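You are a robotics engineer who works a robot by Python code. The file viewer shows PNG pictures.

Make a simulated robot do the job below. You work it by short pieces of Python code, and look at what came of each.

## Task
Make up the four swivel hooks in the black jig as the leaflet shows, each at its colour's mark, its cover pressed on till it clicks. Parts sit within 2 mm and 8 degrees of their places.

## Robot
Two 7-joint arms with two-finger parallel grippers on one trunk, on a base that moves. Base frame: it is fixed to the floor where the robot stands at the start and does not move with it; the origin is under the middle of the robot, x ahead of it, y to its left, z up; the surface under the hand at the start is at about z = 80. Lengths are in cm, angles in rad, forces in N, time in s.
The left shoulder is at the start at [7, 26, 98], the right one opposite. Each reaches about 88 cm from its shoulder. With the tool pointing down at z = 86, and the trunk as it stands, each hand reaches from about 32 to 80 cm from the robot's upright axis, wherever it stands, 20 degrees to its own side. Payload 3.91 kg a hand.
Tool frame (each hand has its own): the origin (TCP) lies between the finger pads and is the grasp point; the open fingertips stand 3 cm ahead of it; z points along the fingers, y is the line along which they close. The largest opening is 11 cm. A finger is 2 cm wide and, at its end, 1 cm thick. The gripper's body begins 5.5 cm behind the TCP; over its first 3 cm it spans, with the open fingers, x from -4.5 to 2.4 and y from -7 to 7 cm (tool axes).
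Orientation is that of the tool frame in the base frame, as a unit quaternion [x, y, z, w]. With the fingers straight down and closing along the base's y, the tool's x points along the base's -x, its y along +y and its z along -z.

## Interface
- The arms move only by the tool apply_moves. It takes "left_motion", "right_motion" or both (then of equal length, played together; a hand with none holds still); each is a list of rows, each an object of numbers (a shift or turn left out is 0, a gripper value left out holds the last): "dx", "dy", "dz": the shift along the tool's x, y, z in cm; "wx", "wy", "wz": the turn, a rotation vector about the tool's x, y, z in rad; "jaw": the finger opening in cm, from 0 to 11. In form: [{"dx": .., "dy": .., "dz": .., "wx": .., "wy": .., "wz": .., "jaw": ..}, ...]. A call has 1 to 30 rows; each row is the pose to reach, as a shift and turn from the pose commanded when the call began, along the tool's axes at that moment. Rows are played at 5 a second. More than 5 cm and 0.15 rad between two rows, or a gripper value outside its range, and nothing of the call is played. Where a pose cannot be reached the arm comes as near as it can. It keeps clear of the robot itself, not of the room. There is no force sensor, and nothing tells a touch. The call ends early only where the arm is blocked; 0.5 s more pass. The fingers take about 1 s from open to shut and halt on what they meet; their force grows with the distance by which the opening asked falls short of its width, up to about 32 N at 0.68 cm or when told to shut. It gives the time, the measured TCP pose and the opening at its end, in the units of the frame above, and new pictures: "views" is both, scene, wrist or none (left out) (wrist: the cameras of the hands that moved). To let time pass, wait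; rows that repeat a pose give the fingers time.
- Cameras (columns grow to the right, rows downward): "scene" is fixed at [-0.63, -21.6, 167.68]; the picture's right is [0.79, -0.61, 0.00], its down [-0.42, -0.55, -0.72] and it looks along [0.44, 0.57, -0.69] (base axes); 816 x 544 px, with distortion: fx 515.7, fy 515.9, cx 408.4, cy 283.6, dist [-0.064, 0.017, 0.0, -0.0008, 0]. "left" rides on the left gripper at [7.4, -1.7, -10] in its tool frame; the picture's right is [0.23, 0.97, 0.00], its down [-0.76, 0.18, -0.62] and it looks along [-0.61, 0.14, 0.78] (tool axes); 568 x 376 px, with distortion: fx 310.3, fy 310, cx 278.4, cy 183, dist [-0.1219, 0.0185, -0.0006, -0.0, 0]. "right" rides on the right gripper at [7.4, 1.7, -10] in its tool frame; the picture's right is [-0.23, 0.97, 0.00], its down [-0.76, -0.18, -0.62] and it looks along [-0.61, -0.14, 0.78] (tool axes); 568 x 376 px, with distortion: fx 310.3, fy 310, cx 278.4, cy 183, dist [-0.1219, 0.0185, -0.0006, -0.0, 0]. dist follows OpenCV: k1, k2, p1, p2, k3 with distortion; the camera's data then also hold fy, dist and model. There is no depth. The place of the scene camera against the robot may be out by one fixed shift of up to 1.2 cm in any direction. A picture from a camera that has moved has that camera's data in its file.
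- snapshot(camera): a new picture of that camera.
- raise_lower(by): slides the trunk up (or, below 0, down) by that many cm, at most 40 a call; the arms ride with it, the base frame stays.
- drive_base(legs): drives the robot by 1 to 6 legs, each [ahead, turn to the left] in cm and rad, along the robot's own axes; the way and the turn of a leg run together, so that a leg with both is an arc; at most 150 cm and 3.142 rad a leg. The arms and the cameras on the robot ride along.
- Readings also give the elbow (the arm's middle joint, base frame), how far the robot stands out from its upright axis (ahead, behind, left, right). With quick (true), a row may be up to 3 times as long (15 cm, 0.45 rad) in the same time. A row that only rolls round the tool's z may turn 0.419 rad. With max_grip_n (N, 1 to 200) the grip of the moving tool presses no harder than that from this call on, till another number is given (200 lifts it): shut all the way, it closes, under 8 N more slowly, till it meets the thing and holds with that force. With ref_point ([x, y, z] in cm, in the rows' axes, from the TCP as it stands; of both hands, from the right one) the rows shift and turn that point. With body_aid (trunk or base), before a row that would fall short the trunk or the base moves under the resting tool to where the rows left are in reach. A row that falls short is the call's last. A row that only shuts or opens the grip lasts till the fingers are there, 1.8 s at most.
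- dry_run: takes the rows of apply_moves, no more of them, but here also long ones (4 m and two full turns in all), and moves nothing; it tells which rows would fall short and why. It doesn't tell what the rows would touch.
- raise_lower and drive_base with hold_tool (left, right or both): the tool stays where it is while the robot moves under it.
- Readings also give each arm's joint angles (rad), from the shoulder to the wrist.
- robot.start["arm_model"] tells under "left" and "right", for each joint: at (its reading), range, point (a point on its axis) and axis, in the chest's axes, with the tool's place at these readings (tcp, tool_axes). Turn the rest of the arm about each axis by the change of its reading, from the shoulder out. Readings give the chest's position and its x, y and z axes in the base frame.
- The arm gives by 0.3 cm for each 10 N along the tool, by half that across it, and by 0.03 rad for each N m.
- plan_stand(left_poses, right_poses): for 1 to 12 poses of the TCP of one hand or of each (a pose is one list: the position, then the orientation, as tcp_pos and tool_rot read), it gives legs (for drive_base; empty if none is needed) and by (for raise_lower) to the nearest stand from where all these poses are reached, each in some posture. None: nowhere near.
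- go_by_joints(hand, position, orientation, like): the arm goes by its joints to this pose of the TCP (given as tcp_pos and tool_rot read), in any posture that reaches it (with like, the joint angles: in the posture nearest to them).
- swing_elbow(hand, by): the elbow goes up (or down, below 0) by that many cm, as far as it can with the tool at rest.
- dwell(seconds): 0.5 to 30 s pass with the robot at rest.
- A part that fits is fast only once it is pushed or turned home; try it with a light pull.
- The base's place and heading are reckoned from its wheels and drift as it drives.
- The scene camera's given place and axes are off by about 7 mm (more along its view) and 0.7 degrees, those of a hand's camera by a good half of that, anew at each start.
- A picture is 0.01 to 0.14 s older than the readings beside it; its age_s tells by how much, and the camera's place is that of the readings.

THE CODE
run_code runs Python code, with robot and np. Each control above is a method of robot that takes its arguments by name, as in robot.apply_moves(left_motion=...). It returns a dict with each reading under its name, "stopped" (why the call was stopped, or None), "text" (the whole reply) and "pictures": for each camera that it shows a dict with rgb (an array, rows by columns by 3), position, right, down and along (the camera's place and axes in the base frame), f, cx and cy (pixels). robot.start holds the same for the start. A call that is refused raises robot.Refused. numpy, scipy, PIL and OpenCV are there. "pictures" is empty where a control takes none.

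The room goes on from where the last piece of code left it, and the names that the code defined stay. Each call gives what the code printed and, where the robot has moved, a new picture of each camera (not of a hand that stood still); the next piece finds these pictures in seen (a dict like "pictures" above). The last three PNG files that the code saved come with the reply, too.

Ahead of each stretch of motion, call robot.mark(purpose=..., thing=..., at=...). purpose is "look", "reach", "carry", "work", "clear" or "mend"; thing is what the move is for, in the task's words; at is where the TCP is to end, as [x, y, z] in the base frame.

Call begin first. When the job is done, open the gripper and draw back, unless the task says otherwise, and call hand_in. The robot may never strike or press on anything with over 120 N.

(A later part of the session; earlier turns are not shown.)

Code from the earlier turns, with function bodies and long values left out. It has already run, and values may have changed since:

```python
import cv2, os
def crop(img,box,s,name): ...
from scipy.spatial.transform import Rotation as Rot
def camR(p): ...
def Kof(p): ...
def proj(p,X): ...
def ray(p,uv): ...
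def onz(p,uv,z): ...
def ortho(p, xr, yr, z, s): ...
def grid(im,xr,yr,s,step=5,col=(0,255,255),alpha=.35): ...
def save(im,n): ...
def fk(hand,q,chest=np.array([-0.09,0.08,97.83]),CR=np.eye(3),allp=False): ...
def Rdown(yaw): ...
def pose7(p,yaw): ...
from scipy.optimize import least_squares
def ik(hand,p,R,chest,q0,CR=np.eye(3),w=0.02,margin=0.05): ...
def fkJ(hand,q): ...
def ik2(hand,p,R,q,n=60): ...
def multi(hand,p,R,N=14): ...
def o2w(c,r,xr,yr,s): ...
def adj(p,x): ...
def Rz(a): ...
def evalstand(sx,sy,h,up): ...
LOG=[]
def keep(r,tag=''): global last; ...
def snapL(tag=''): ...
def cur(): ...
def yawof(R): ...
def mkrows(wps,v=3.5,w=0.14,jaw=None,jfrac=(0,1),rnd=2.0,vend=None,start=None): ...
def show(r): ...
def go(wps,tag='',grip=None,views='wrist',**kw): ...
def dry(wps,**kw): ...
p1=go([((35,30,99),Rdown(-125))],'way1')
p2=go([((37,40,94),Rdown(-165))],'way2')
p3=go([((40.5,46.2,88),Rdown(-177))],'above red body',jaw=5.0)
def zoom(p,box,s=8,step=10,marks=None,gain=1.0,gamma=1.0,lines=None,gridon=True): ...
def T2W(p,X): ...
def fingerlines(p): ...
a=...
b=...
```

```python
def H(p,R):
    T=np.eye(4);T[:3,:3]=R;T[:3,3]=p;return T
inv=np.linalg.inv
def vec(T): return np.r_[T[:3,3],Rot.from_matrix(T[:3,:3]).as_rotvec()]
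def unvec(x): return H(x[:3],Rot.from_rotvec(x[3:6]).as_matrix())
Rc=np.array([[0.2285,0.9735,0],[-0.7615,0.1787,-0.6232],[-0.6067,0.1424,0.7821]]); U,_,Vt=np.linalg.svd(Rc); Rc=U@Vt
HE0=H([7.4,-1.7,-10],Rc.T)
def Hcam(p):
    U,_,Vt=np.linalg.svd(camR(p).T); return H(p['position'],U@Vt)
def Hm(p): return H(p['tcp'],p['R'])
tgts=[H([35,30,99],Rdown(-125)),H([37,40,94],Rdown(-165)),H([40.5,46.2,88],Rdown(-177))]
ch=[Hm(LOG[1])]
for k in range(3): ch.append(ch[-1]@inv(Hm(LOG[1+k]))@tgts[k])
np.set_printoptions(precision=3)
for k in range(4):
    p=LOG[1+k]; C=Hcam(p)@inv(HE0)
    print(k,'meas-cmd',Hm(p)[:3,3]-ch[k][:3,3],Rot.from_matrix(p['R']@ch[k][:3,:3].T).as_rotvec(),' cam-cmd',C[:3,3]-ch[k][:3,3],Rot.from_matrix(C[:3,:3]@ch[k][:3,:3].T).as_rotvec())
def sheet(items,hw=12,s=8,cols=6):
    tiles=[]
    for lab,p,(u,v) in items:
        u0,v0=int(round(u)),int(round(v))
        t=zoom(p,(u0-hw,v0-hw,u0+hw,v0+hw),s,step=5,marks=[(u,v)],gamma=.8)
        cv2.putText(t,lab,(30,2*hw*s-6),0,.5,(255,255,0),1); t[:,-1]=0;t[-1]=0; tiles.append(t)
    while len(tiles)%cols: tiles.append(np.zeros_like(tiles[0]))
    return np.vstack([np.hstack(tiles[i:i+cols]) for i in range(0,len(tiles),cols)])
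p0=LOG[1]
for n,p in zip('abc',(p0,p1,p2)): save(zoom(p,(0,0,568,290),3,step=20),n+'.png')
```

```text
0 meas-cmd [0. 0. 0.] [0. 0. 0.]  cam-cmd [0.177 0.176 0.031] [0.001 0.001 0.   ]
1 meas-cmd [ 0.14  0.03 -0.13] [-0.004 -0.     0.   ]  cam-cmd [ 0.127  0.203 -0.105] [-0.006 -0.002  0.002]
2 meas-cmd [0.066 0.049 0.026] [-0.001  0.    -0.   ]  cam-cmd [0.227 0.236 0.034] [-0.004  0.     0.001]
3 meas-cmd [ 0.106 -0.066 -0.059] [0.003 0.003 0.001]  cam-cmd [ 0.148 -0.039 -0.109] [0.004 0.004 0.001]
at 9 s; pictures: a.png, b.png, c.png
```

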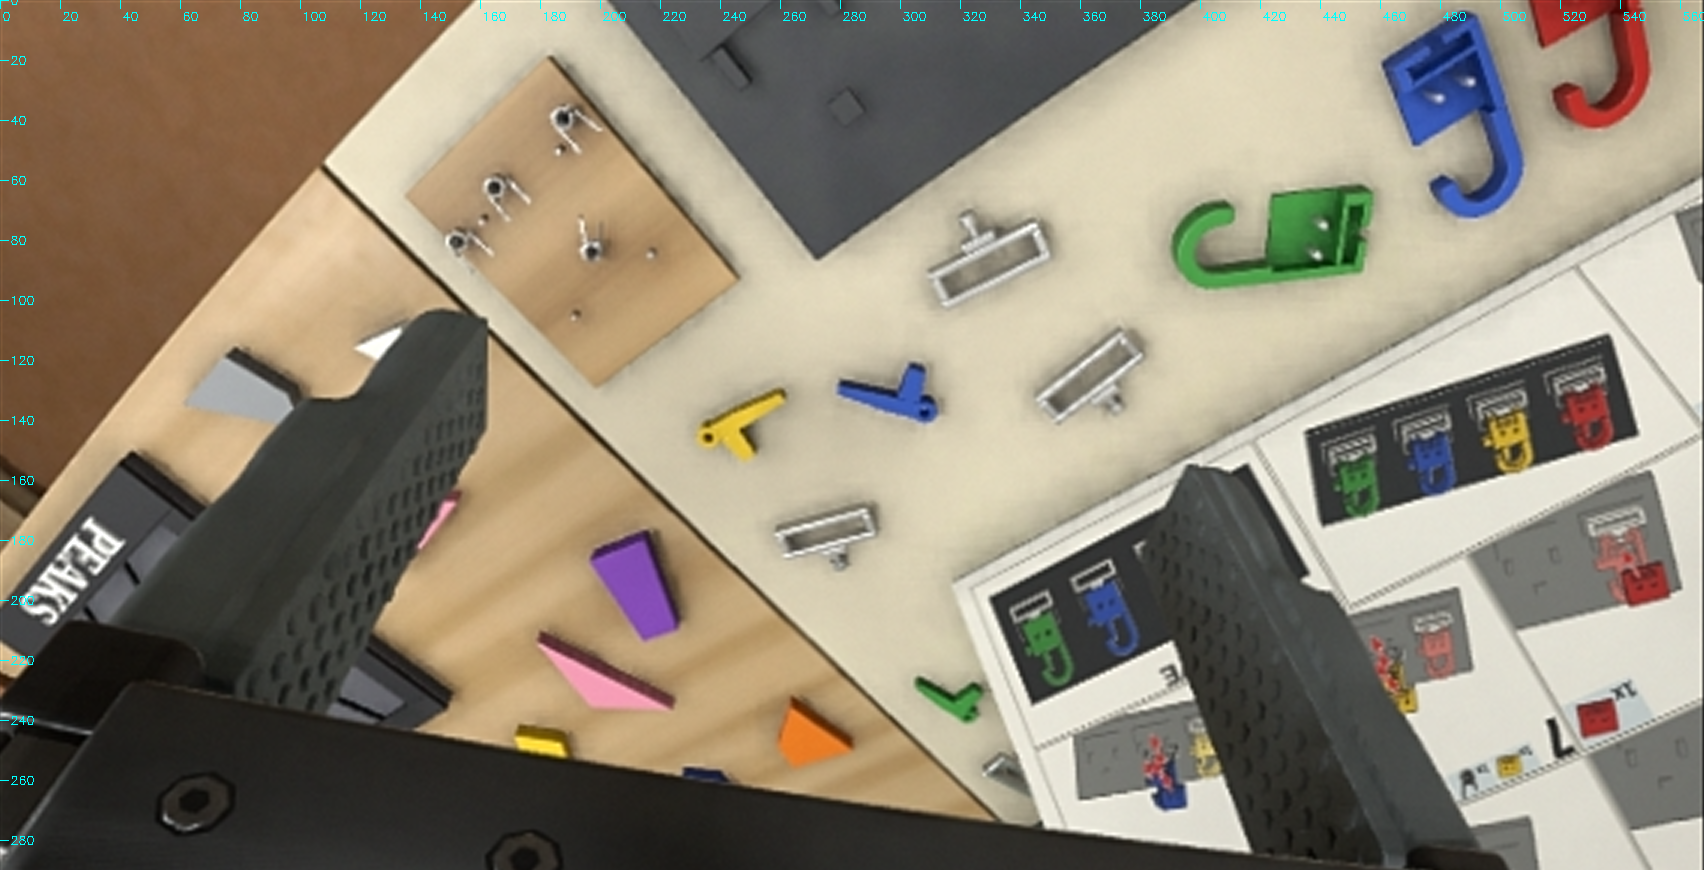

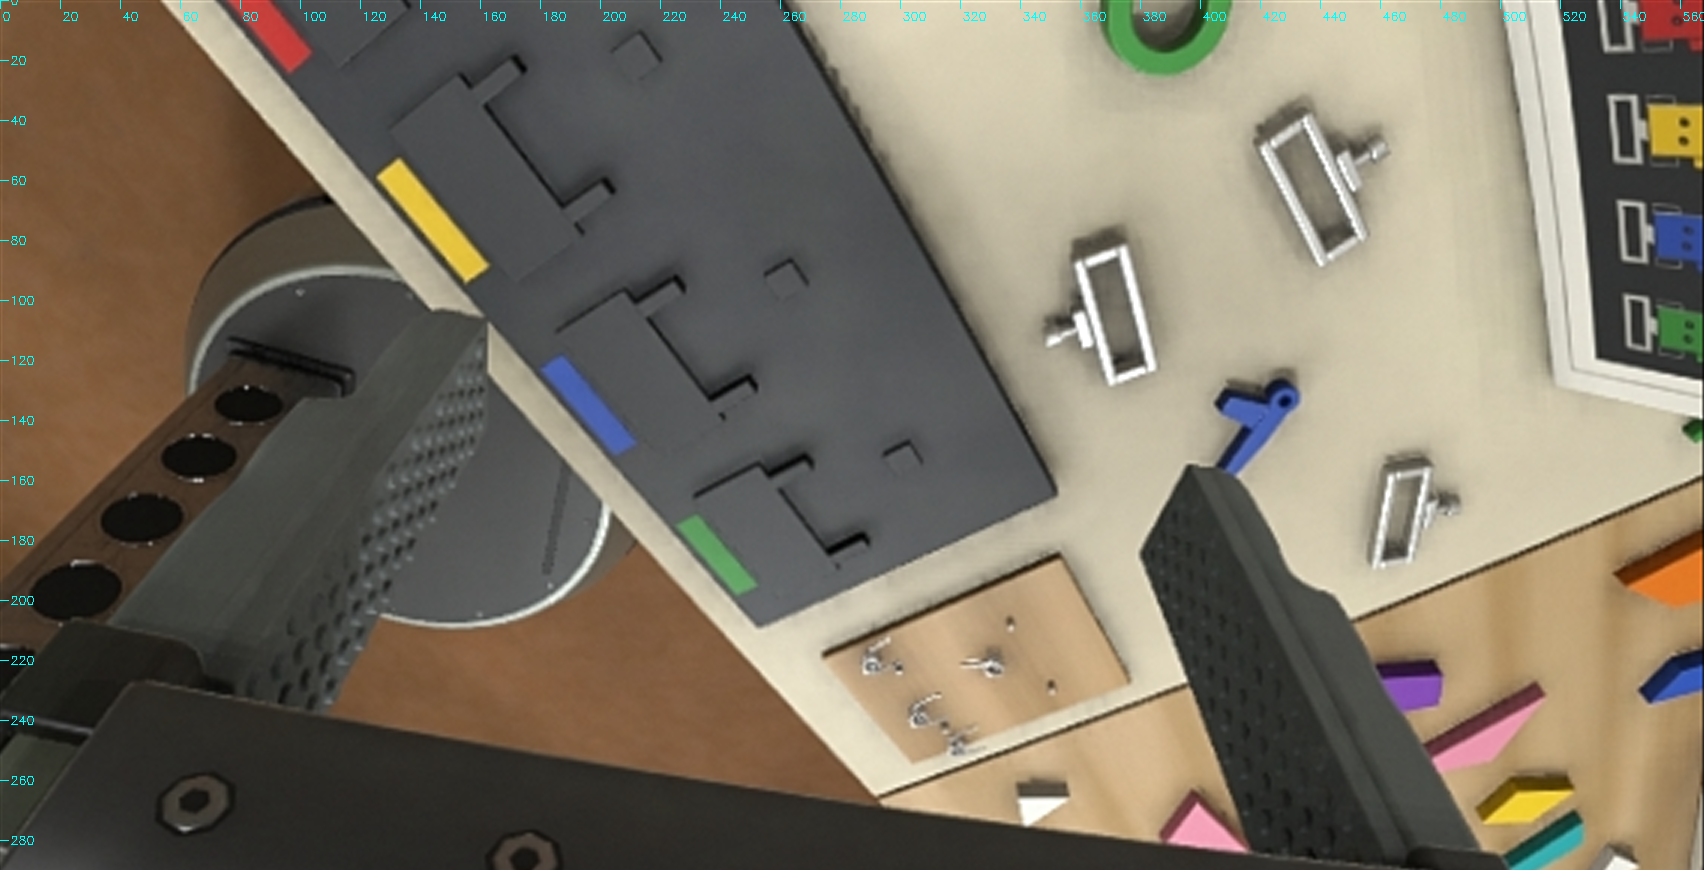

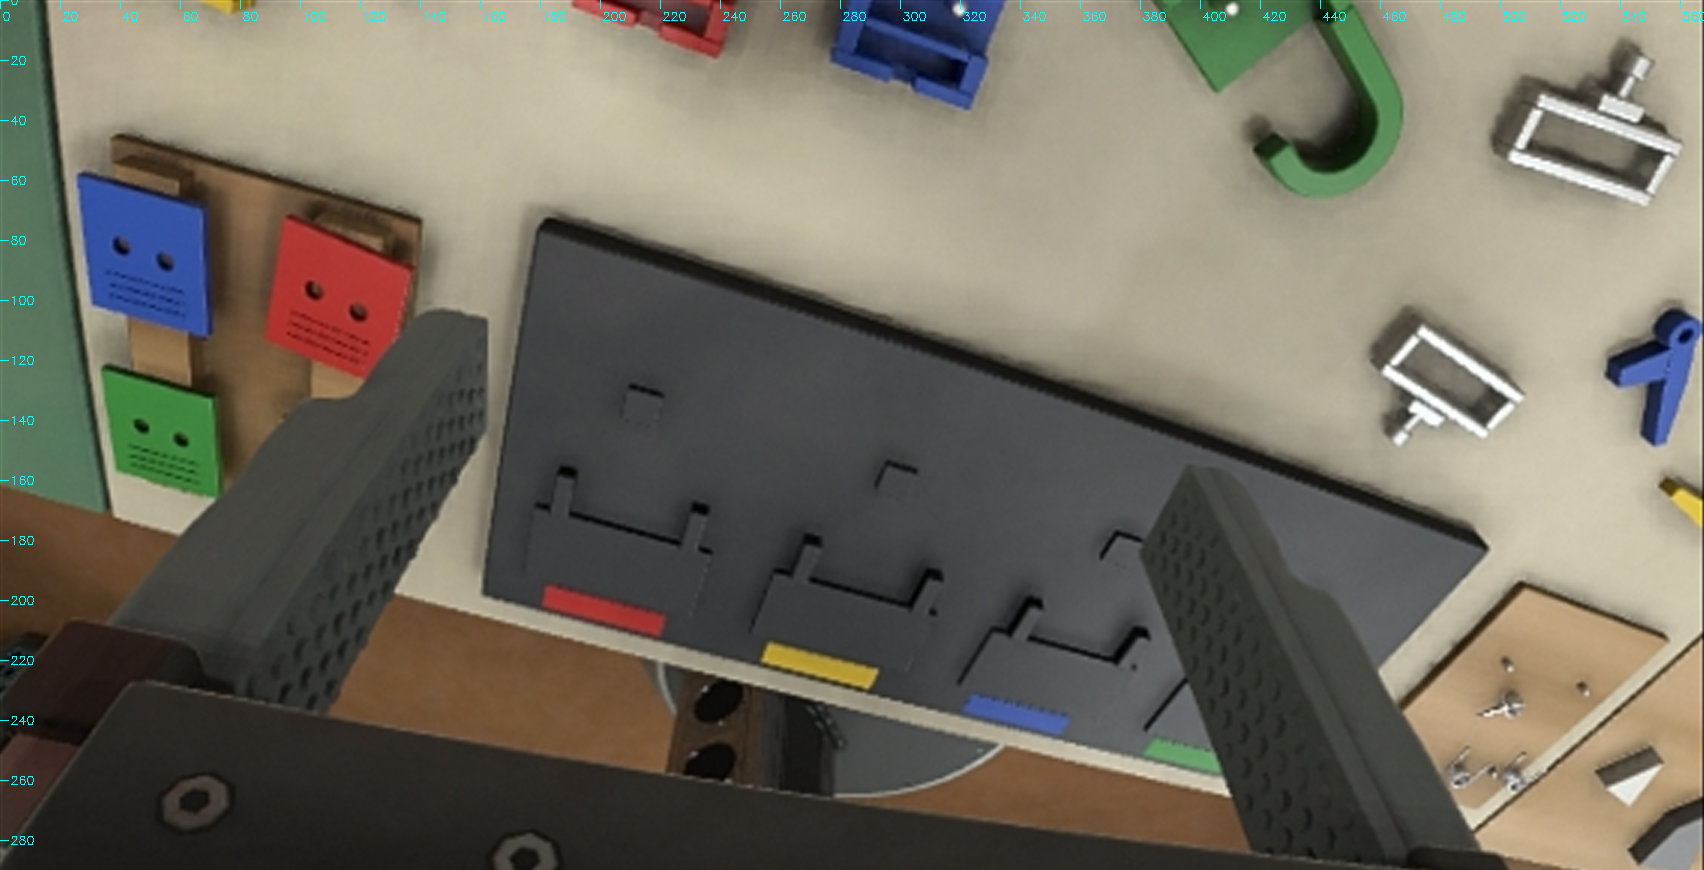

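```python
for k in range(4): LOG[1+k]['cmd']=ch[k]
CMD=ch[-1].copy()
OBS={}  # (view index, name)->uv
def add(i,d,s=3.0,off=0.0):
    for k,v in d.items(): OBS[(i,k)]=(np.array(v,float)+off)/s-off
add(1,dict(jFR=(820,259),bNL=(548,57),bNR=(404,192),bFR=(596,387),bFL=(738,277),gB=(928,410),pgL=(651,254),pgR=(575,317),BpL=(1468,82),BpR=(1438,98),GpR=(1323,225),GpL=(1315,254),lf=(953,582),lfb=(989,594)))
add(2,dict(jFR=(1056,494),jNR=(759,627),bNL=(823,658),bNR=(913,763),bFR=(1127,684),bFL=(1059,558),gB=(1284,400),pgL=(1010,628),pgR=(1051,691),lf=(1555,385),lfb=(1596,356),
  yFL=(399,158),yNL=(377,175),yNR=(467,281),yFR=(488,265),uFL=(563,356),uNL=(542,371),uNR=(615,455),uFR=(635,442),gFL=(697,515),gNL=(678,526),gNR=(738,595),gFR=(756,586),rFR=(311,54),rNR=(291,72)))
add(3,dict(jFL=(539,230),jFR=(1487,549),jNL=(483,593),bFL=(1521,587),bFR=(1665,640),gB=(1684,333),pgL=(1510,669),pgR=(1586,693),BpR=(959,9),GpR=(1232,9),
  rFL=(545,586),rNL=(542,605),rNR=(662,635),rFR=(665,617),yFL=(767,643),yNL=(761,661),yNR=(872,689),yFR=(879,672),uFL=(970,695),uNL=(962,711),uNR=(1061,734),uFR=(1069,719),gFL=(1154,739),gNL=(1144,753),cBL=(121,245),cBR=(165,261),cBc=(78,178),cBd=(205,212)))
add(4,dict(jFL=(536,433),BpL=(815,235),BpR=(859,243),GpL=(1129,166),GpR=(1088,201),cBL=(226,489),cBR=(261,495),cBc=(187,452),cBd=(282,462),bNL=(1178,663)),2.2,0.5)
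def camfrom(T,base):
    q=dict(base); q['position']=T[:3,3]; q['right']=T[:3,0]; q['down']=T[:3,1]; q['along']=T[:3,2]; return q
def tri(views,uvs):
    A=np.zeros((3,3));b=np.zeros(3)
    for p,uv in zip(views,uvs):
        d=ray(p,[uv])[0]; M=np.eye(3)-np.outer(d,d); A+=M; b+=M@p['position']
    return np.linalg.solve(A,b)
def dvec(A,B): return np.r_[A[:3,3]-B[:3,3],Rot.from_matrix(A[:3,:3]@B[:3,:3].T).as_rotvec()]
FO=[] # finger corners: (jaw, side, xsign, uv)
FO+=[(4.96,-1,1,(228.9,119.0)),(4.96,1,1,(337.6,142.0)),(4.96,1,-1,(325.7,173.0)),(11.02,-1,1,(162.3,106.2)),(11.02,-1,-1,(162.2,141.5)),(11.02,1,1,(395.2,154.8)),(11.02,1,-1,(379.8,184.0))]
def BA(verbose=True):
    names=sorted({n for (i,n) in OBS if sum(1 for (j,m) in OBS if m==n)>=2}); vs=sorted({i for (i,n) in OBS})
    X0=[tri([LOG[i] for i in vs if (i,n) in OBS],[OBS[(i,n)] for i in vs if (i,n) in OBS]) for n in names]
    nv=len(vs)
    def f(x):
        HE=HE0@unvec(x[:6]); fx,fz,fy=x[6:9]; X=x[9+6*nv:].reshape(-1,3); r=[]
        for k,i in enumerate(vs):
            d=x[9+6*k:15+6*k]; T=H(LOG[i]['tcp']+d[:3],Rot.from_rotvec(d[3:]).as_matrix()@LOG[i]['R'])
            c=camfrom(T@HE,LOG[i]); idx=[j for j,n in enumerate(names) if (i,n) in OBS]
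            r.append(((proj(c,X[idx])-np.array([OBS[(i,names[j])] for j in idx]))/0.4).ravel())
        for k,i in enumerate(vs):
            d=x[9+6*k:15+6*k]; r.append(d/np.r_[[.07]*3,[.002]*3])
        c=camfrom(HE,LOG[0])
        r.append(((proj(c,[[xs*fx,sg*(j/2+fy),fz] for j,sg,xs,_ in FO])-np.array([o[3] for o in FO]))/0.5).ravel())
        r.append(x[:6]/np.r_[[.3]*3,[.006]*3]); r.append([(fx-1)/.2,(fz-3)/.2,fy/.05])
        return np.concatenate(r)
    x0=np.r_[np.zeros(6),1,3,0,np.zeros(6*nv),np.ravel(X0)]
    s=least_squares(f,x0,loss='soft_l1',f_scale=2,x_scale=np.r_[[1]*3,[.05]*3,[1]*3,([1]*3+[.05]*3)*nv,[1]*(3*len(names))])
    x=s.x; HE=HE0@unvec(x[:6]); X=dict(zip(names,x[9+6*nv:].reshape(-1,3))); cams={}
    cov=inv(s.jac.T@s.jac)
    for k,i in enumerate(vs):
        d=x[9+6*k:15+6*k]; T=H(LOG[i]['tcp']+d[:3],Rot.from_rotvec(d[3:]).as_matrix()@LOG[i]['R']); cams[i]=camfrom(T@HE,LOG[i]); cams[i]['T']=T
        res={n:proj(cams[i],X[n])[0]-OBS[(i,n)] for n in names if (i,n) in OBS}
        if verbose: print(i,'d',d,'rms %.2f'%np.sqrt(np.mean(np.square(list(res.values())))),{n:np.round(v,1).tolist() for n,v in res.items() if np.abs(v).max()>.7})
    if verbose:
        print('HE pos',HE[:3,3],'rot',x[3:6],'sd',np.sqrt(np.diag(cov))[:9],'finger',x[6:9]); print('finger res',s.fun[-9-2*len(FO):-9]*.5)
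    return HE,X,cams
HE,X,cams=BA()
for k,v in X.items(): print(k,v,end='; ')
```

```text
1 d [ 0.009  0.006  0.009  0.    -0.001  0.   ] rms 0.21 {'bFR': [-0.2, -0.7]}
2 d [-0.021  0.038  0.042  0.     0.001  0.   ] rms 0.21 {}
3 d [ 0.027 -0.037 -0.022 -0.001 -0.     0.   ] rms 0.20 {'uFL': [0.7, -0.2]}
4 d [-0.015 -0.008 -0.029  0.001 -0.    -0.001] rms 0.14 {}
HE pos [ 7.701 -1.782 -9.743] rot [ 0.    -0.007 -0.003] sd [0.049 0.118 0.151 0.003 0.003 0.002 0.012 0.178 0.024] finger [0.941 2.9   0.103]
finger res [ 0.315  0.291  0.189  0.041 -0.404  0.003  0.018 -0.107 -0.237 -0.016  0.174 -0.023 -0.196 -0.24 ]
BpL [42.456 41.373 81.368]; BpR [42.59  40.156 81.353]; GpL [46.781 34.415 81.359]; GpR [45.63  34.944 81.445]; bFL [37.469 12.919 80.498]; bFR [38.75   4.753 80.577]; bNL [26.799 11.253 80.653]; bNR [27.979  2.968 80.462]; cBL [28.334 56.819 81.765]; cBR [28.421 55.579 81.763]; cBc [29.678 58.118 81.681]; cBd [30.154 54.812 81.568]; gB [46.585 17.287 80.913]; gFL [25.604 20.498 81.297]; gNL [24.699 20.241 81.228]; jFL [33.163 46.783 80.7  ]; jFR [38.116 16.412 81.129]; lf [56.405 14.301 80.828]; lfb [57.14  15.857 81.857]; pgL [34.795 10.546 81.159]; pgR [35.497  6.232 81.19 ]; rFR [22.686 39.012 81.258]; rNR [21.912 38.855 81.358]; uFL [24.389 27.973 81.249]; uFR [25.065 24.162 81.361]; uNL [23.4   27.709 81.132]; uNR [24.145 23.889 81.294]; yFL [23.3   35.508 81.304]; yFR [24.052 31.636 81.528]; yNL [22.411 35.36  81.335]; yNR [23.141 31.439 81.504];
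at 9 s; pictures: none, as the robot has not moved
```

```python
def cal(p):
    if 'T' in p: T=p['T']
    else: T=Hm(p)
    return camfrom(T@HE,p)
for i in cams: LOG[i]['T']=cams[i]['T']
c3=cal(LOG[4])
save(zoom(c3,(235,0,445,150),7,gamma=.8),'a.png')
save(zoom(c3,(55,10,225,160),7,gamma=.8),'b.png')
xr,yr=(35,50),(28,60)
save(grid(ortho(c3,xr,yr,81.0,50),xr,yr,50,step=1,alpha=.2),'c.png')
```

```text
at 9 s; pictures: a.png, b.png, c.png
```

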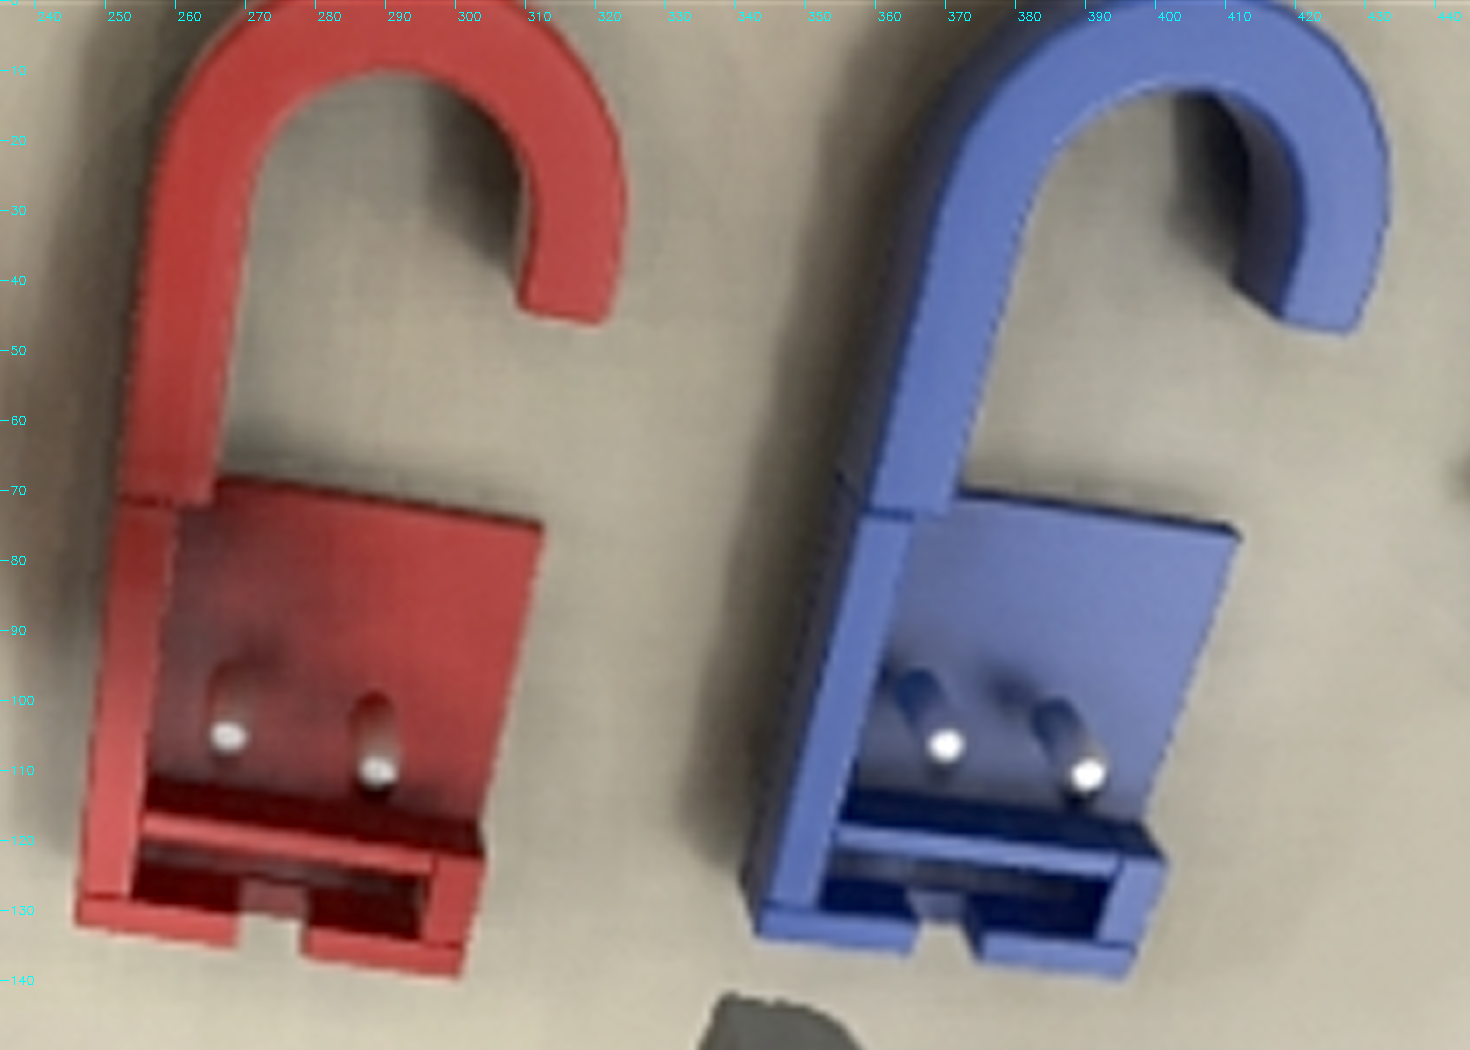

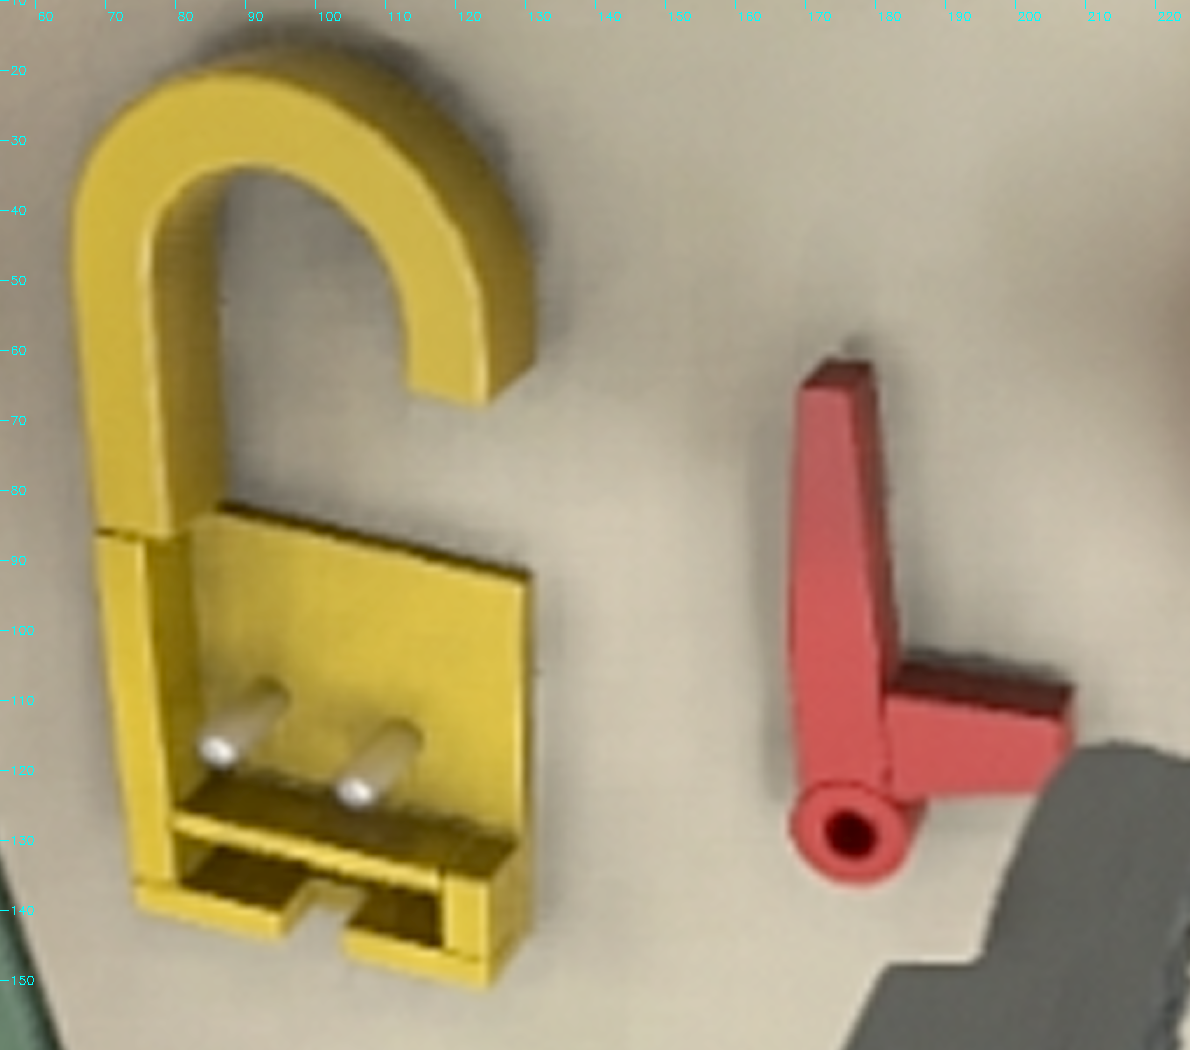

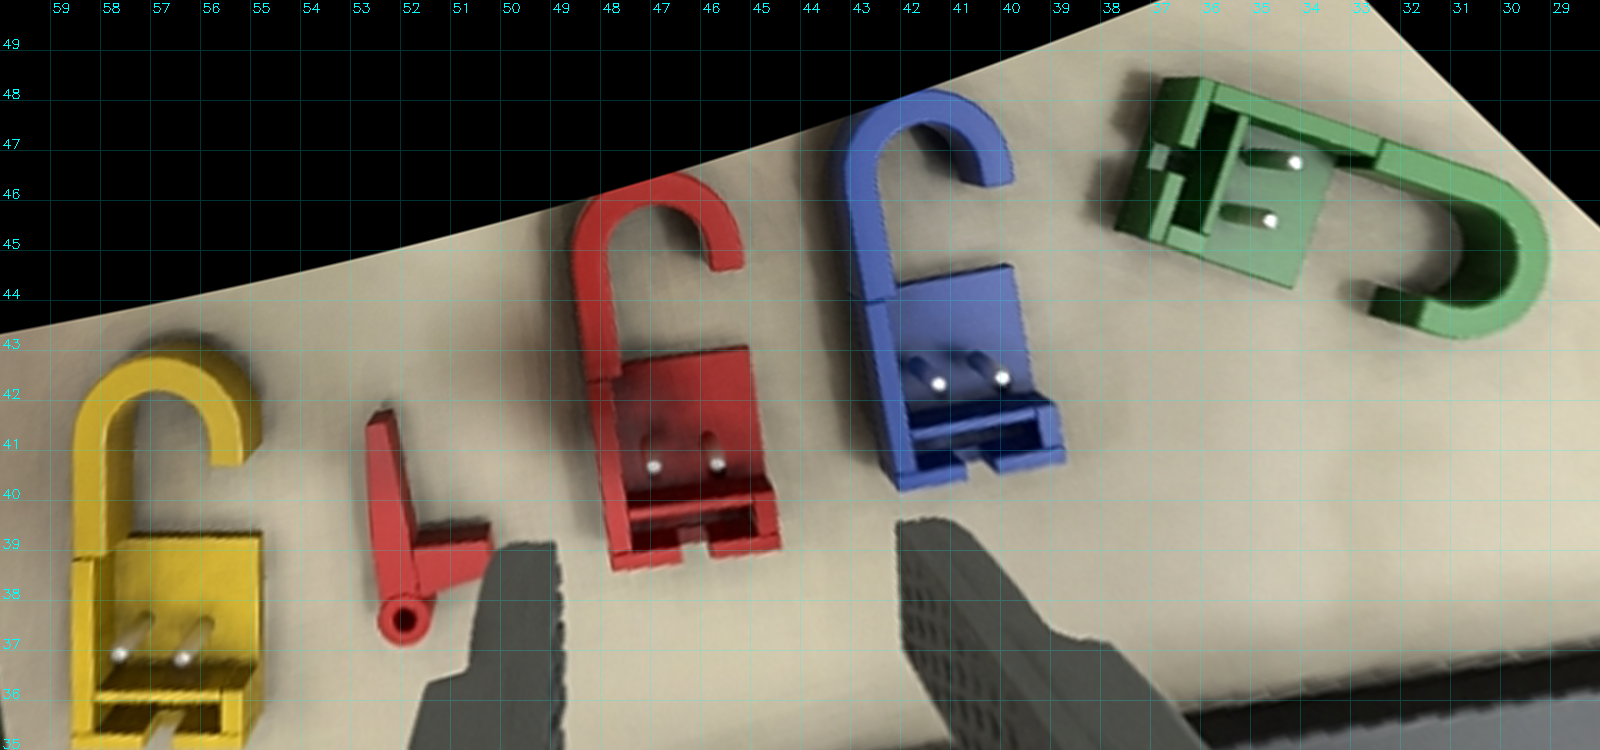

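```python
def zp(pts,o,s): return {k:np.array(v)/s+o for k,v in pts.items()}
BO={'R':zp(dict(NL=(76,925),NR=(460,979),sL=(236,948),sR=(302,956),pk=(486,857),pl=(544,529),pL=(228,736),pR=(378,771),ho=(605,325),hi=(519,310),we=(118,504)),(235,0),7),
'B':zp(dict(NL=(756,936),NR=(1127,979),sL=(912,954),sR=(975,962),pk=(1167,860),pl=(1242,540),pL=(946,745),pR=(1088,774),ho=(1354,335),hi=(1282,320),we=(862,518),NLb=(739,882)),(235,0),7),
'Y':zp(dict(NL=(136,906),NR=(488,990),sL=(282,940),sR=(343,955),pk=(489,880),pl=(527,585),pL=(216,748),pR=(355,792),ho=(487,407),hi=(410,387),we=(96,541),NRb=(533,935),hob=(537,362)),(55,10),7)}
def bpts(m):
    W,Hh,sw,Lp,L,t,pLu,pLv,pRu,pRv,pz,hu,hov,hiv,Hk=m
    return dict(NL=(0,W/2,Hh),NR=(0,-W/2,Hh),sL=(0,sw/2,Hh),sR=(0,-sw/2,Hh),pk=(Lp,-W/2,Hh),pl=(L,-W/2,t),pL=(pLu,pLv,pz),pR=(pRu,pRv,pz),ho=(hu,hov,Hk),hi=(hu,hiv,Hk),we=(L,W/2,Hh),NLb=(0,W/2,0),NRb=(0,-W/2,0),hob=(hu,hov,0))
def place(pose,Xm): return np.atleast_2d(np.array(Xm,float))@Rz(pose[3]).T+np.array(pose[:3])
def f(x):
    m=bpts(x[:15]); r=[]
    for k,(n,o) in enumerate(BO.items()):
        ps=[x[16+3*k],x[17+3*k],x[15],x[18+3*k]]
        r.append(((proj(c3,place(ps,[m[a] for a in o]))-np.array(list(o.values())))/.3).ravel())
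    r.append([(x[15]+x[10]-81.37)/.03])
    return np.concatenate(r)
s=least_squares(f,[3.4,1,.6,1.3,3.8,.2,2,.6,2,-.6,1.4,6,-1.7,-1.1,1,80,38.8,46,7,40.5,40.3,10,35,56.9,0])
print(dict(zip('W,Hh,sw,Lp,L,t,pLu,pLv,pRu,pRv,pz,hu,hov,hiv,Hk,tz'.split(','),np.round(s.x[:16],3))),s.x[16:],np.sqrt(np.mean(s.fun**2))*.3)
print(np.sqrt(np.diag(inv(s.jac.T@s.jac))))
bm=s.x.copy()
xr,yr=(20,40),(14,49)
ims=[]
for i in (2,3,4):
    im=ortho(cal(LOG[i]),xr,yr,81.2,40); im=np.clip(255*(im/255.*1.6)**1.0,0,255).astype(np.uint8); ims.append(grid(im,xr,yr,40,step=1,alpha=.12))
save(ims[0],'a.png');save(ims[1],'b.png');save(ims[2],'c.png')
```

```text
{'W': np.float64(3.39), 'Hh': np.float64(1.026), 'sw': np.float64(0.581), 'Lp': np.float64(1.198), 'L': np.float64(3.736), 't': np.float64(0.158), 'pLu': np.float64(2.078), 'pLv': np.float64(0.627), 'pRu': np.float64(1.972), 'pRv': np.float64(-0.618), 'pz': np.float64(1.277), 'hu': np.float64(5.652), 'hov': np.float64(-1.677), 'hiv': np.float64(-1.056), 'Hk': np.float64(1.002), 'tz': np.float64(80.093)} [38.867 46.073  7.536 40.526 40.406 10.009 35.101 56.794 -0.007] 0.2331826538007056
[0.012 0.023 0.016 0.014 0.014 0.035 0.018 0.011 0.018 0.011 0.031 0.017 0.014 0.014 0.033 0.045 0.023 0.009 0.152 0.019 0.019 0.164 0.03  0.02  0.166]
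at 9 s; pictures: a.png, b.png, c.png
```

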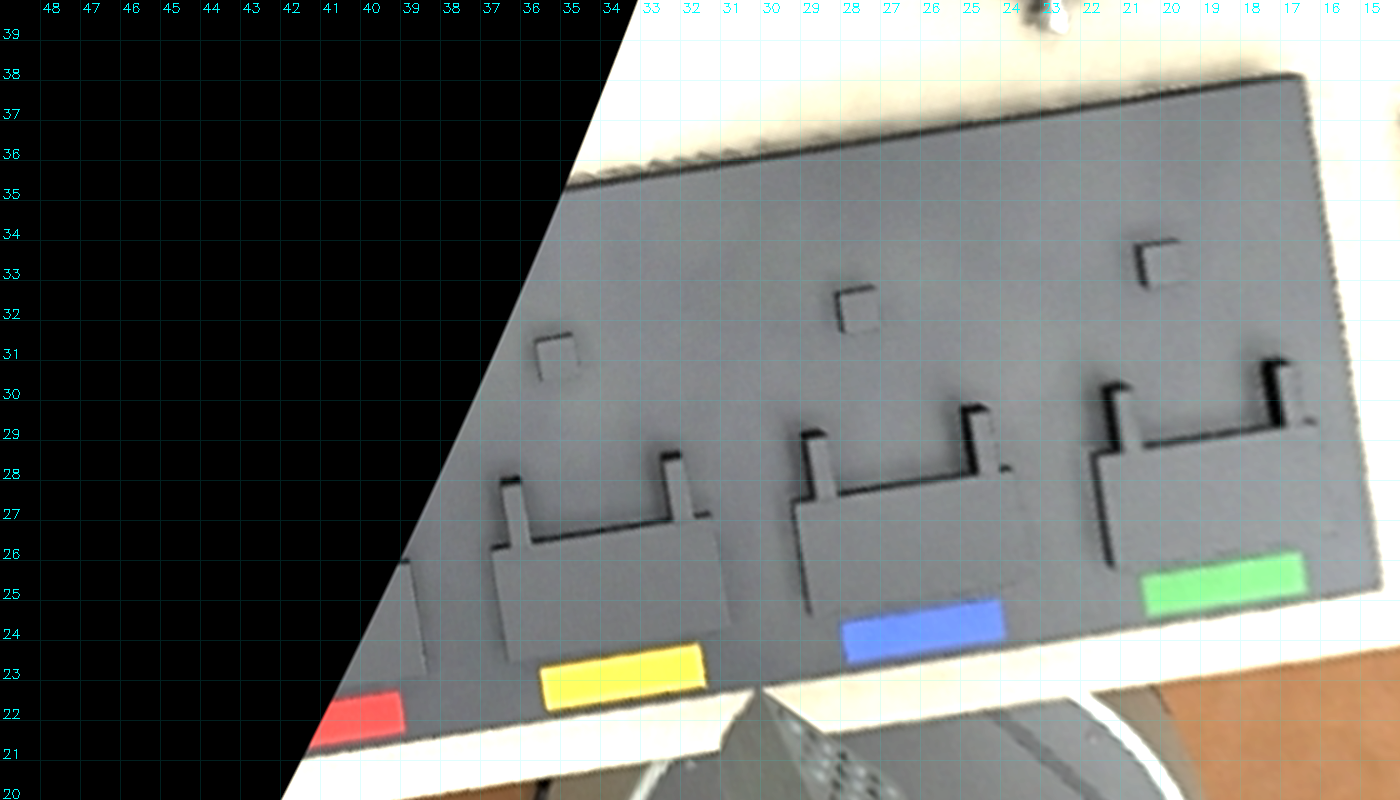

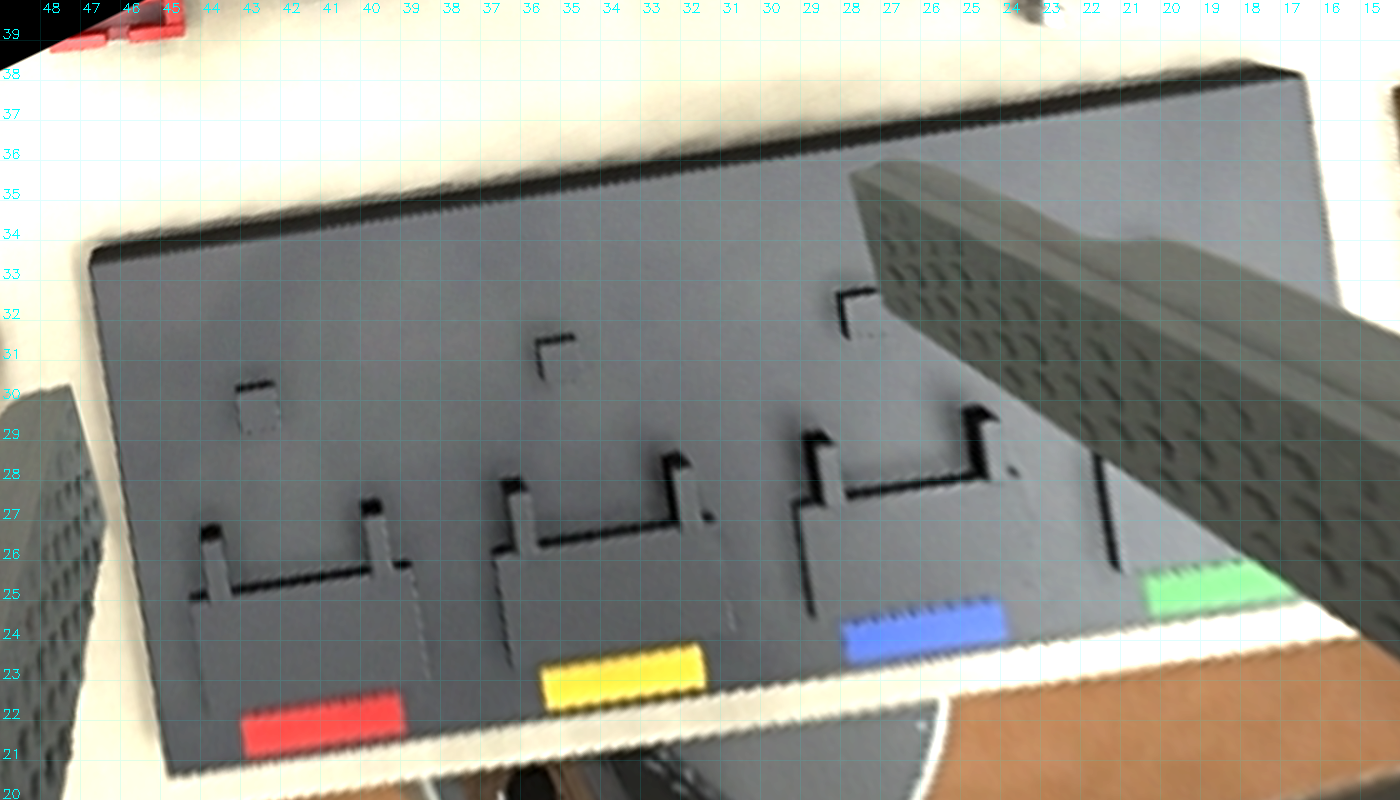

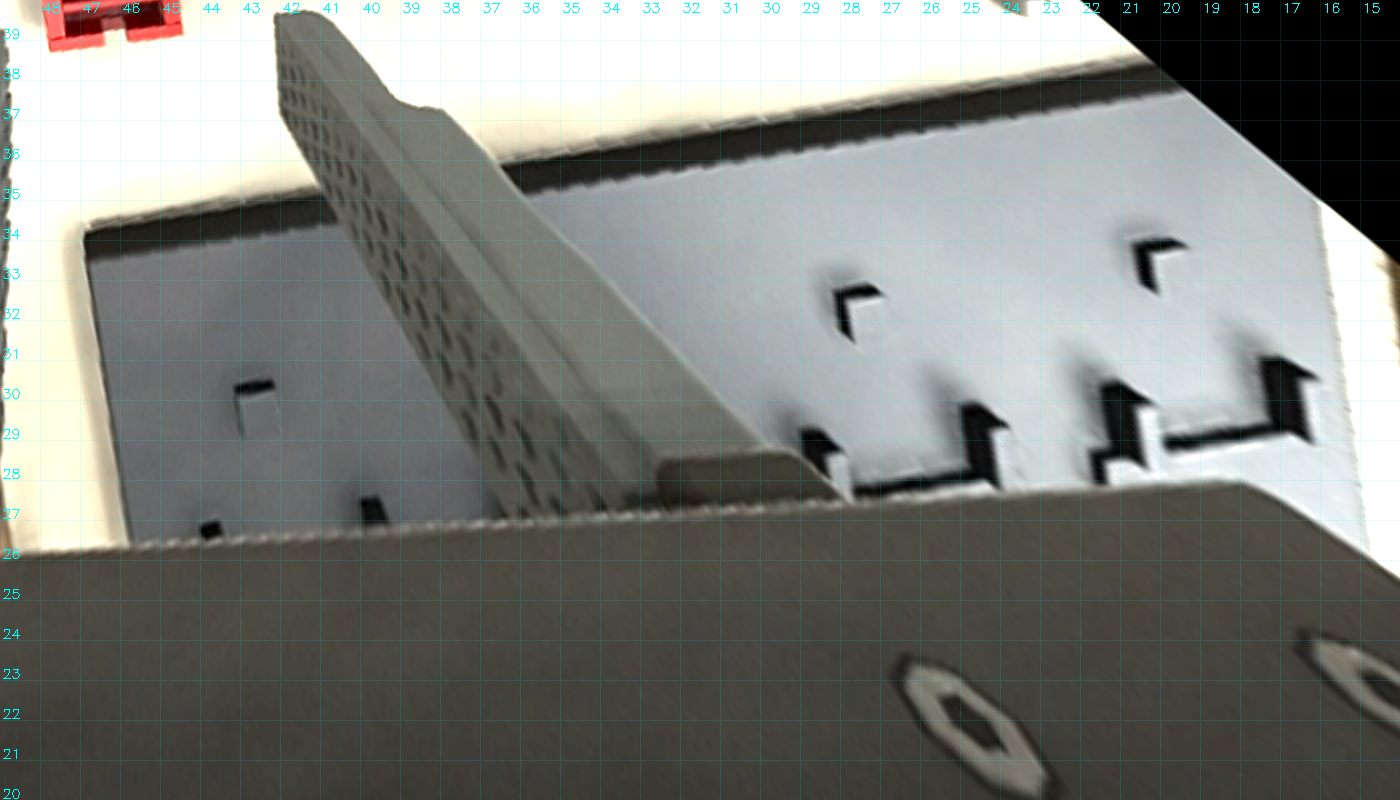

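```python
from scipy.ndimage import map_coordinates
def box(u0,u1,v0,v1,z0,z1): return (np.array([[u0,v0],[u1,v0],[u1,v1],[u0,v1]],float),z0,z1)
def hit(prisms,T,pts,cam,eps=0.015):
    """which world pts are hidden from cam by prisms (given in frame T)"""
    Ti=inv(T); a=pts@Ti[:3,:3].T+Ti[:3,3]; c=Ti[:3,:3]@cam+Ti[:3,3]; d=c-a; out=np.zeros(len(a),bool)
    for poly,z0,z1 in prisms:
        e=np.roll(poly,-1,0)-poly; n=np.c_[e[:,1],-e[:,0]]; n/=np.linalg.norm(n,axis=1,keepdims=True)
        if ((poly.mean(0)-poly[0])@n[0])>0: n=-n
        N=np.vstack([np.c_[n,np.zeros(len(n))],[0,0,1],[0,0,-1]]); b=np.r_[(n*poly).sum(1),z1,-z0]-eps
        den=d@N.T; num=b-a@N.T
        with np.errstate(divide='ignore',invalid='ignore'): t=num/den
        lo=np.max(np.where(den<0,t,0),1); hi=np.min(np.where(den>0,t,1),1)
        out|=(np.maximum(lo,0)<hi)&~np.any((den==0)&(num<0),1)
    return out
def fingerpr(jaw,m=0.08):
    L=[]
    for sg in(-1,1):
        a=sg*(jaw/2+0.1-m)
        L.append(box(-1.0-m,1.0+m,a,sg*(jaw/2+1.15+m),0,2.92+m)); L.append(box(-1.0-m,1.0+m,a,sg*(jaw/2+1.9+m),-6,0.6))
    return L
BODYMASK=np.zeros((376,568),np.uint8); cv2.fillPoly(BODYMASK,[np.array([[0,200],[60,205],[75,226],[440,275],[510,284],[568,350],[568,376],[0,376]])],1)
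def poly(pts,z,closed=True):
    a=np.c_[np.array(pts,float),np.full(len(pts),z)]
    return np.vstack([a,a[:1]]) if closed else a
def circ(u,v,r,z,a0=0,a1=360,n=20):
    t=np.radians(np.linspace(a0,a1,n+1)); return np.c_[u+r*np.cos(t),v+r*np.sin(t),np.full(n+1,z)]
def Hp(ps): 
    R=Rz(ps[3])
    if len(ps)>4: R=R@Rot.from_rotvec(np.radians([ps[4],ps[5],0])).as_matrix()
    return H(ps[:3],R)
def tf(T,a): return np.atleast_2d(a)@T[:3,:3].T+T[:3,3]
def samples(lines,ds):
    idx=[];k=0
    for ln in lines:
        for j in range(len(ln)-1):
            L=np.linalg.norm(ln[j+1]-ln[j]); n=max(1,int(L/ds))
            for t in (np.arange(n)+.5)/n:
                if L>0.28 and min(t,1-t)*L<0.05: continue
                idx.append((k+j,t))
        k+=len(ln)
    idx=np.array(idx); return idx[:,0].astype(int),idx[:,1:2]
def visible(c,W,occ):
    uv=proj(c,W); ok=(uv[:,0]>3)&(uv[:,0]<564)&(uv[:,1]>3)&(uv[:,1]<372)&(((W-c['position'])@c['along'])>2)
    ui=np.clip(np.round(uv).astype(int),0,[567,375]); ok&=BODYMASK[ui[:,1],ui[:,0]]==0
    Tt=H(c['position'],camR(c).T)@inv(HE)
    ok&=~hit(fingerpr(c['jaw']),Tt,W,c['position'])
    for pr,T in occ: ok&=~hit(pr,T,W,c['position'])
    return ok
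def edgefit(cs,model,x0,sig,rs=(4,2.5,1.5,1.5),ds=0.07,thr=5,extra=None,chan=None,verbose=True,wt=0.6):
    """model(x,k)->(list of world polylines, list of (prisms,T)); cs: cameras or function(x,k)"""
    x0=np.array(x0,float); sig=np.array(sig,float); x=x0.copy(); free=sig>0
    imgs=[(c['rgb'].astype(np.float32) if chan is None else chan(c['rgb'].astype(np.float32))) for c in cs]
    for rad in rs:
        data=[]
        for k,c in enumerate(cs):
            lines,occ=model(x,k); V=np.vstack(lines); i,t=samples(lines,ds)
            W=V[i]*(1-t)+V[i+1]*t; ok=visible(c,W,occ+(extra(k) if extra else [])); i,t,W=i[ok],t[ok],W[ok]
            if len(W)==0: data.append(None); continue
            uv=proj(c,W); d=V[i+1]-V[i]; d/=np.linalg.norm(d,axis=1,keepdims=True); tg_=proj(c,W+0.01*d)-uv; tg_/=np.linalg.norm(tg_,axis=1,keepdims=True); n=np.c_[-tg_[:,1],tg_[:,0]]
            o=np.arange(-rad-.75,rad+.76,.25); im=imgs[k]
            prof=0
            for a in(-.7,0,.7):
                q=uv[:,None]+n[:,None]*o[None,:,None]+a*tg_[:,None]
                prof=prof+cv2.remap(im,q[...,0].astype(np.float32),q[...,1].astype(np.float32),cv2.INTER_CUBIC).reshape(len(uv),len(o),-1)/3
            g=np.sqrt(((prof[:,4:]-prof[:,:-4])**2).mean(2)); oo=o[2:-2]
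            pk=(g[:,1:-1]>=g[:,:-2])&(g[:,1:-1]>g[:,2:])
            sc=np.where(pk,np.sqrt(g[:,1:-1])*np.exp(-.5*(oo[1:-1]/(rad*.7))**2),0); j=sc.argmax(1)+1; ar=np.arange(len(j))
            g0,g1,g2=g[ar,j-1],g[ar,j],g[ar,j+1]; off=oo[j]+.25*.5*(g0-g2)/np.minimum(g0-2*g1+g2,-1e-6)
            ok=(sc.max(1)>0)&(g1>thr); w=np.clip(g1/(4*thr),0,1)
            data.append((i[ok],t[ok],(uv+n*off[:,None])[ok],n[ok],w[ok]))
        def f(y):
            xx=x.copy(); xx[free]=y; r=[]
            for k,c in enumerate(cs):
                if data[k] is None: continue
                i,t,m,n,w=data[k]; V=np.vstack(model(xx,k)[0]); e=((proj(c,V[i]*(1-t)+V[i+1]*t)-m)*n).sum(1)
                sc=max(.4,rad*.25); r.append(w*np.sign(e)*sc*np.sqrt(np.log1p((e/sc)**2)+1e-12)/wt)
            r.append((y-x0[free])/sig[free]); return np.concatenate(r)
        s=least_squares(f,x[free],x_scale=np.minimum(sig[free],1),max_nfev=25); x[free]=s.x
    sd=np.zeros(len(x)); sd[free]=np.sqrt(np.diag(inv(s.jac.T@s.jac)))
    if verbose: print('fit',x,'sd',sd,'n',[0 if d is None else len(d[0]) for d in data],'rms %.2f'%(wt*np.sqrt(np.mean(s.fun**2))))
    return x
def overlay(c,items,box_=None,s=None,gamma=.8,gain=1,pad=12,maxs=10,size=1100,occ_all=True):
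    """items: list of (lines,occ,colour)"""
    pts=[];occ=sum([it[1] for it in items],[])
    for lines,oc,col in items:
        V=np.vstack(lines); i,t=samples(lines,0.05); W=V[i]*(1-t)+V[i+1]*t; ok=visible(c,W,occ if occ_all else oc); pts.append((proj(c,W[ok]) if ok.any() else np.zeros((0,2)),col))
    al=np.vstack([a for a,_ in pts])
    if box_ is None: box_=np.r_[al.min(0)-pad,al.max(0)+pad]
    box_=np.round(box_).astype(int)
    if s is None: s=int(max(2,min(maxs,size/max(box_[2]-box_[0],box_[3]-box_[1]))))
    im=zoom(c,box_,s,gamma=gamma,gain=gain)
    for a,col in pts:
        for u,v in a: cv2.circle(im,(int((u-box_[0])*s*16),int((v-box_[1])*s*16)),14,col,-1,cv2.LINE_AA,4)
    return im
CY=(0,255,255);MG=(255,0,255);OR=(255,160,0)
# jig: origin = red nest, u=0 at the pad's edge, floor level
JN='x y z yaw pitch g bw bl bh ph pw pl e0 e1 ev0 ev1 eh m0 m1 mw uN uF vL vR th'.split()
def jigmodel(x,k=0,nests=range(4),rim=True):
    T=Hp(x[:4]); pitch,g,bw,bl,bh,ph,pw,pl,e0,e1,ev0,ev1,eh,m0,m1,mw,uN,uF,vL,vR,th=x[4:25]; L=[];pr=[]
    for n in nests:
        o=np.array([0,-n*pitch,0])
        def ad(ls): L.extend([np.array(l,float)+o for l in ls])
        def ab(*b): q=box(*b); pr.append((q[0]+o[:2],q[1],q[2]))
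        for sg in(-1,1):
            a,b=sg*g,sg*(g+bw); ab(0,bl,a,b,0,bh)
            ad([poly([(0,a),(bl,a),(bl,b),(0,b)],bh,False),poly([(0,a),(bl,a),(bl,b),(0,b)],0,False)])
            ad([poly([(0,b),(0,sg*pw),(-pl,sg*pw)],z,False) for z in(0,ph)])
        ad([poly([(0,-g),(0,g)],z,False) for z in(0,ph)]); ab(-pl,0,-pw,pw,0,ph)
        ad([poly([(e0,ev0),(e1,ev0),(e1,ev1),(e0,ev1)],z) for z in(0,eh)]); ab(e0,e1,ev0,ev1,0,eh)
        ad([poly([(m0,-mw),(m1,-mw),(m1,mw),(m0,mw)],0.01)])
    if rim:
        L.append(poly([(uN,vL),(uF,vL),(uF,vR),(uN,vR)],0)); L.append(poly([(uF,vL),(uF,vR)],-th,False))
    return [tf(T,l) for l in L],[(pr,T)]
jx0=[25.5,41.6,81.15,8.8,7.6,1.78,.5,1.5,.45,.25,2.75,2.8,3.85,4.85,-.2,.8,.2,-4.1,-3.1,2,-4.4,8.6,4,-26.8,1.0]
cs=[cal(LOG[i]) for i in(1,2,3,4)]
jx=edgefit(cs,jigmodel,jx0,[.3,.3,.2,1]+[.1]*21,rs=(3,2,1.5,1.2),ds=.12,thr=4)
print(dict(zip(JN,np.round(jx,2).tolist())))
for n,k in zip('abc',(1,2,3)): save(overlay(cs[k],[(*jigmodel(jx),CY)],gain=1.5,size=1500),n+'.png')
```

```text
fit [ 25.576  41.497  81.143   8.86    7.601   1.782   0.488   1.628   0.559   0.288   2.76    2.8     3.969   4.935  -0.094   0.86    0.253  -4.267  -3.269   2.007  -4.556
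   8.511   4.101 -26.833   1.007] sd [0.006 0.004 0.005 0.01  0.003 0.005 0.008 0.01  0.011 0.01  0.005 0.1   0.022 0.01  0.021 0.007 0.012 0.008 0.008 0.007 0.007 0.006 0.006 0.01  0.007] n [496, 1731, 1979, 651] rms 0.24
{'x': 25.58, 'y': 41.5, 'z': 81.14, 'yaw': 8.86, 'pitch': 7.6, 'g': 1.78, 'bw': 0.49, 'bl': 1.63, 'bh': 0.56, 'ph': 0.29, 'pw': 2.76, 'pl': 2.8, 'e0': 3.97, 'e1': 4.93, 'ev0': -0.09, 'ev1': 0.86, 'eh': 0.25, 'm0': -4.27, 'm1': -3.27, 'mw': 2.01, 'uN': -4.56, 'uF': 8.51, 'vL': 4.1, 'vR': -26.83, 'th': 1.01}
at 9 s; pictures: a.png, b.png, c.png
```

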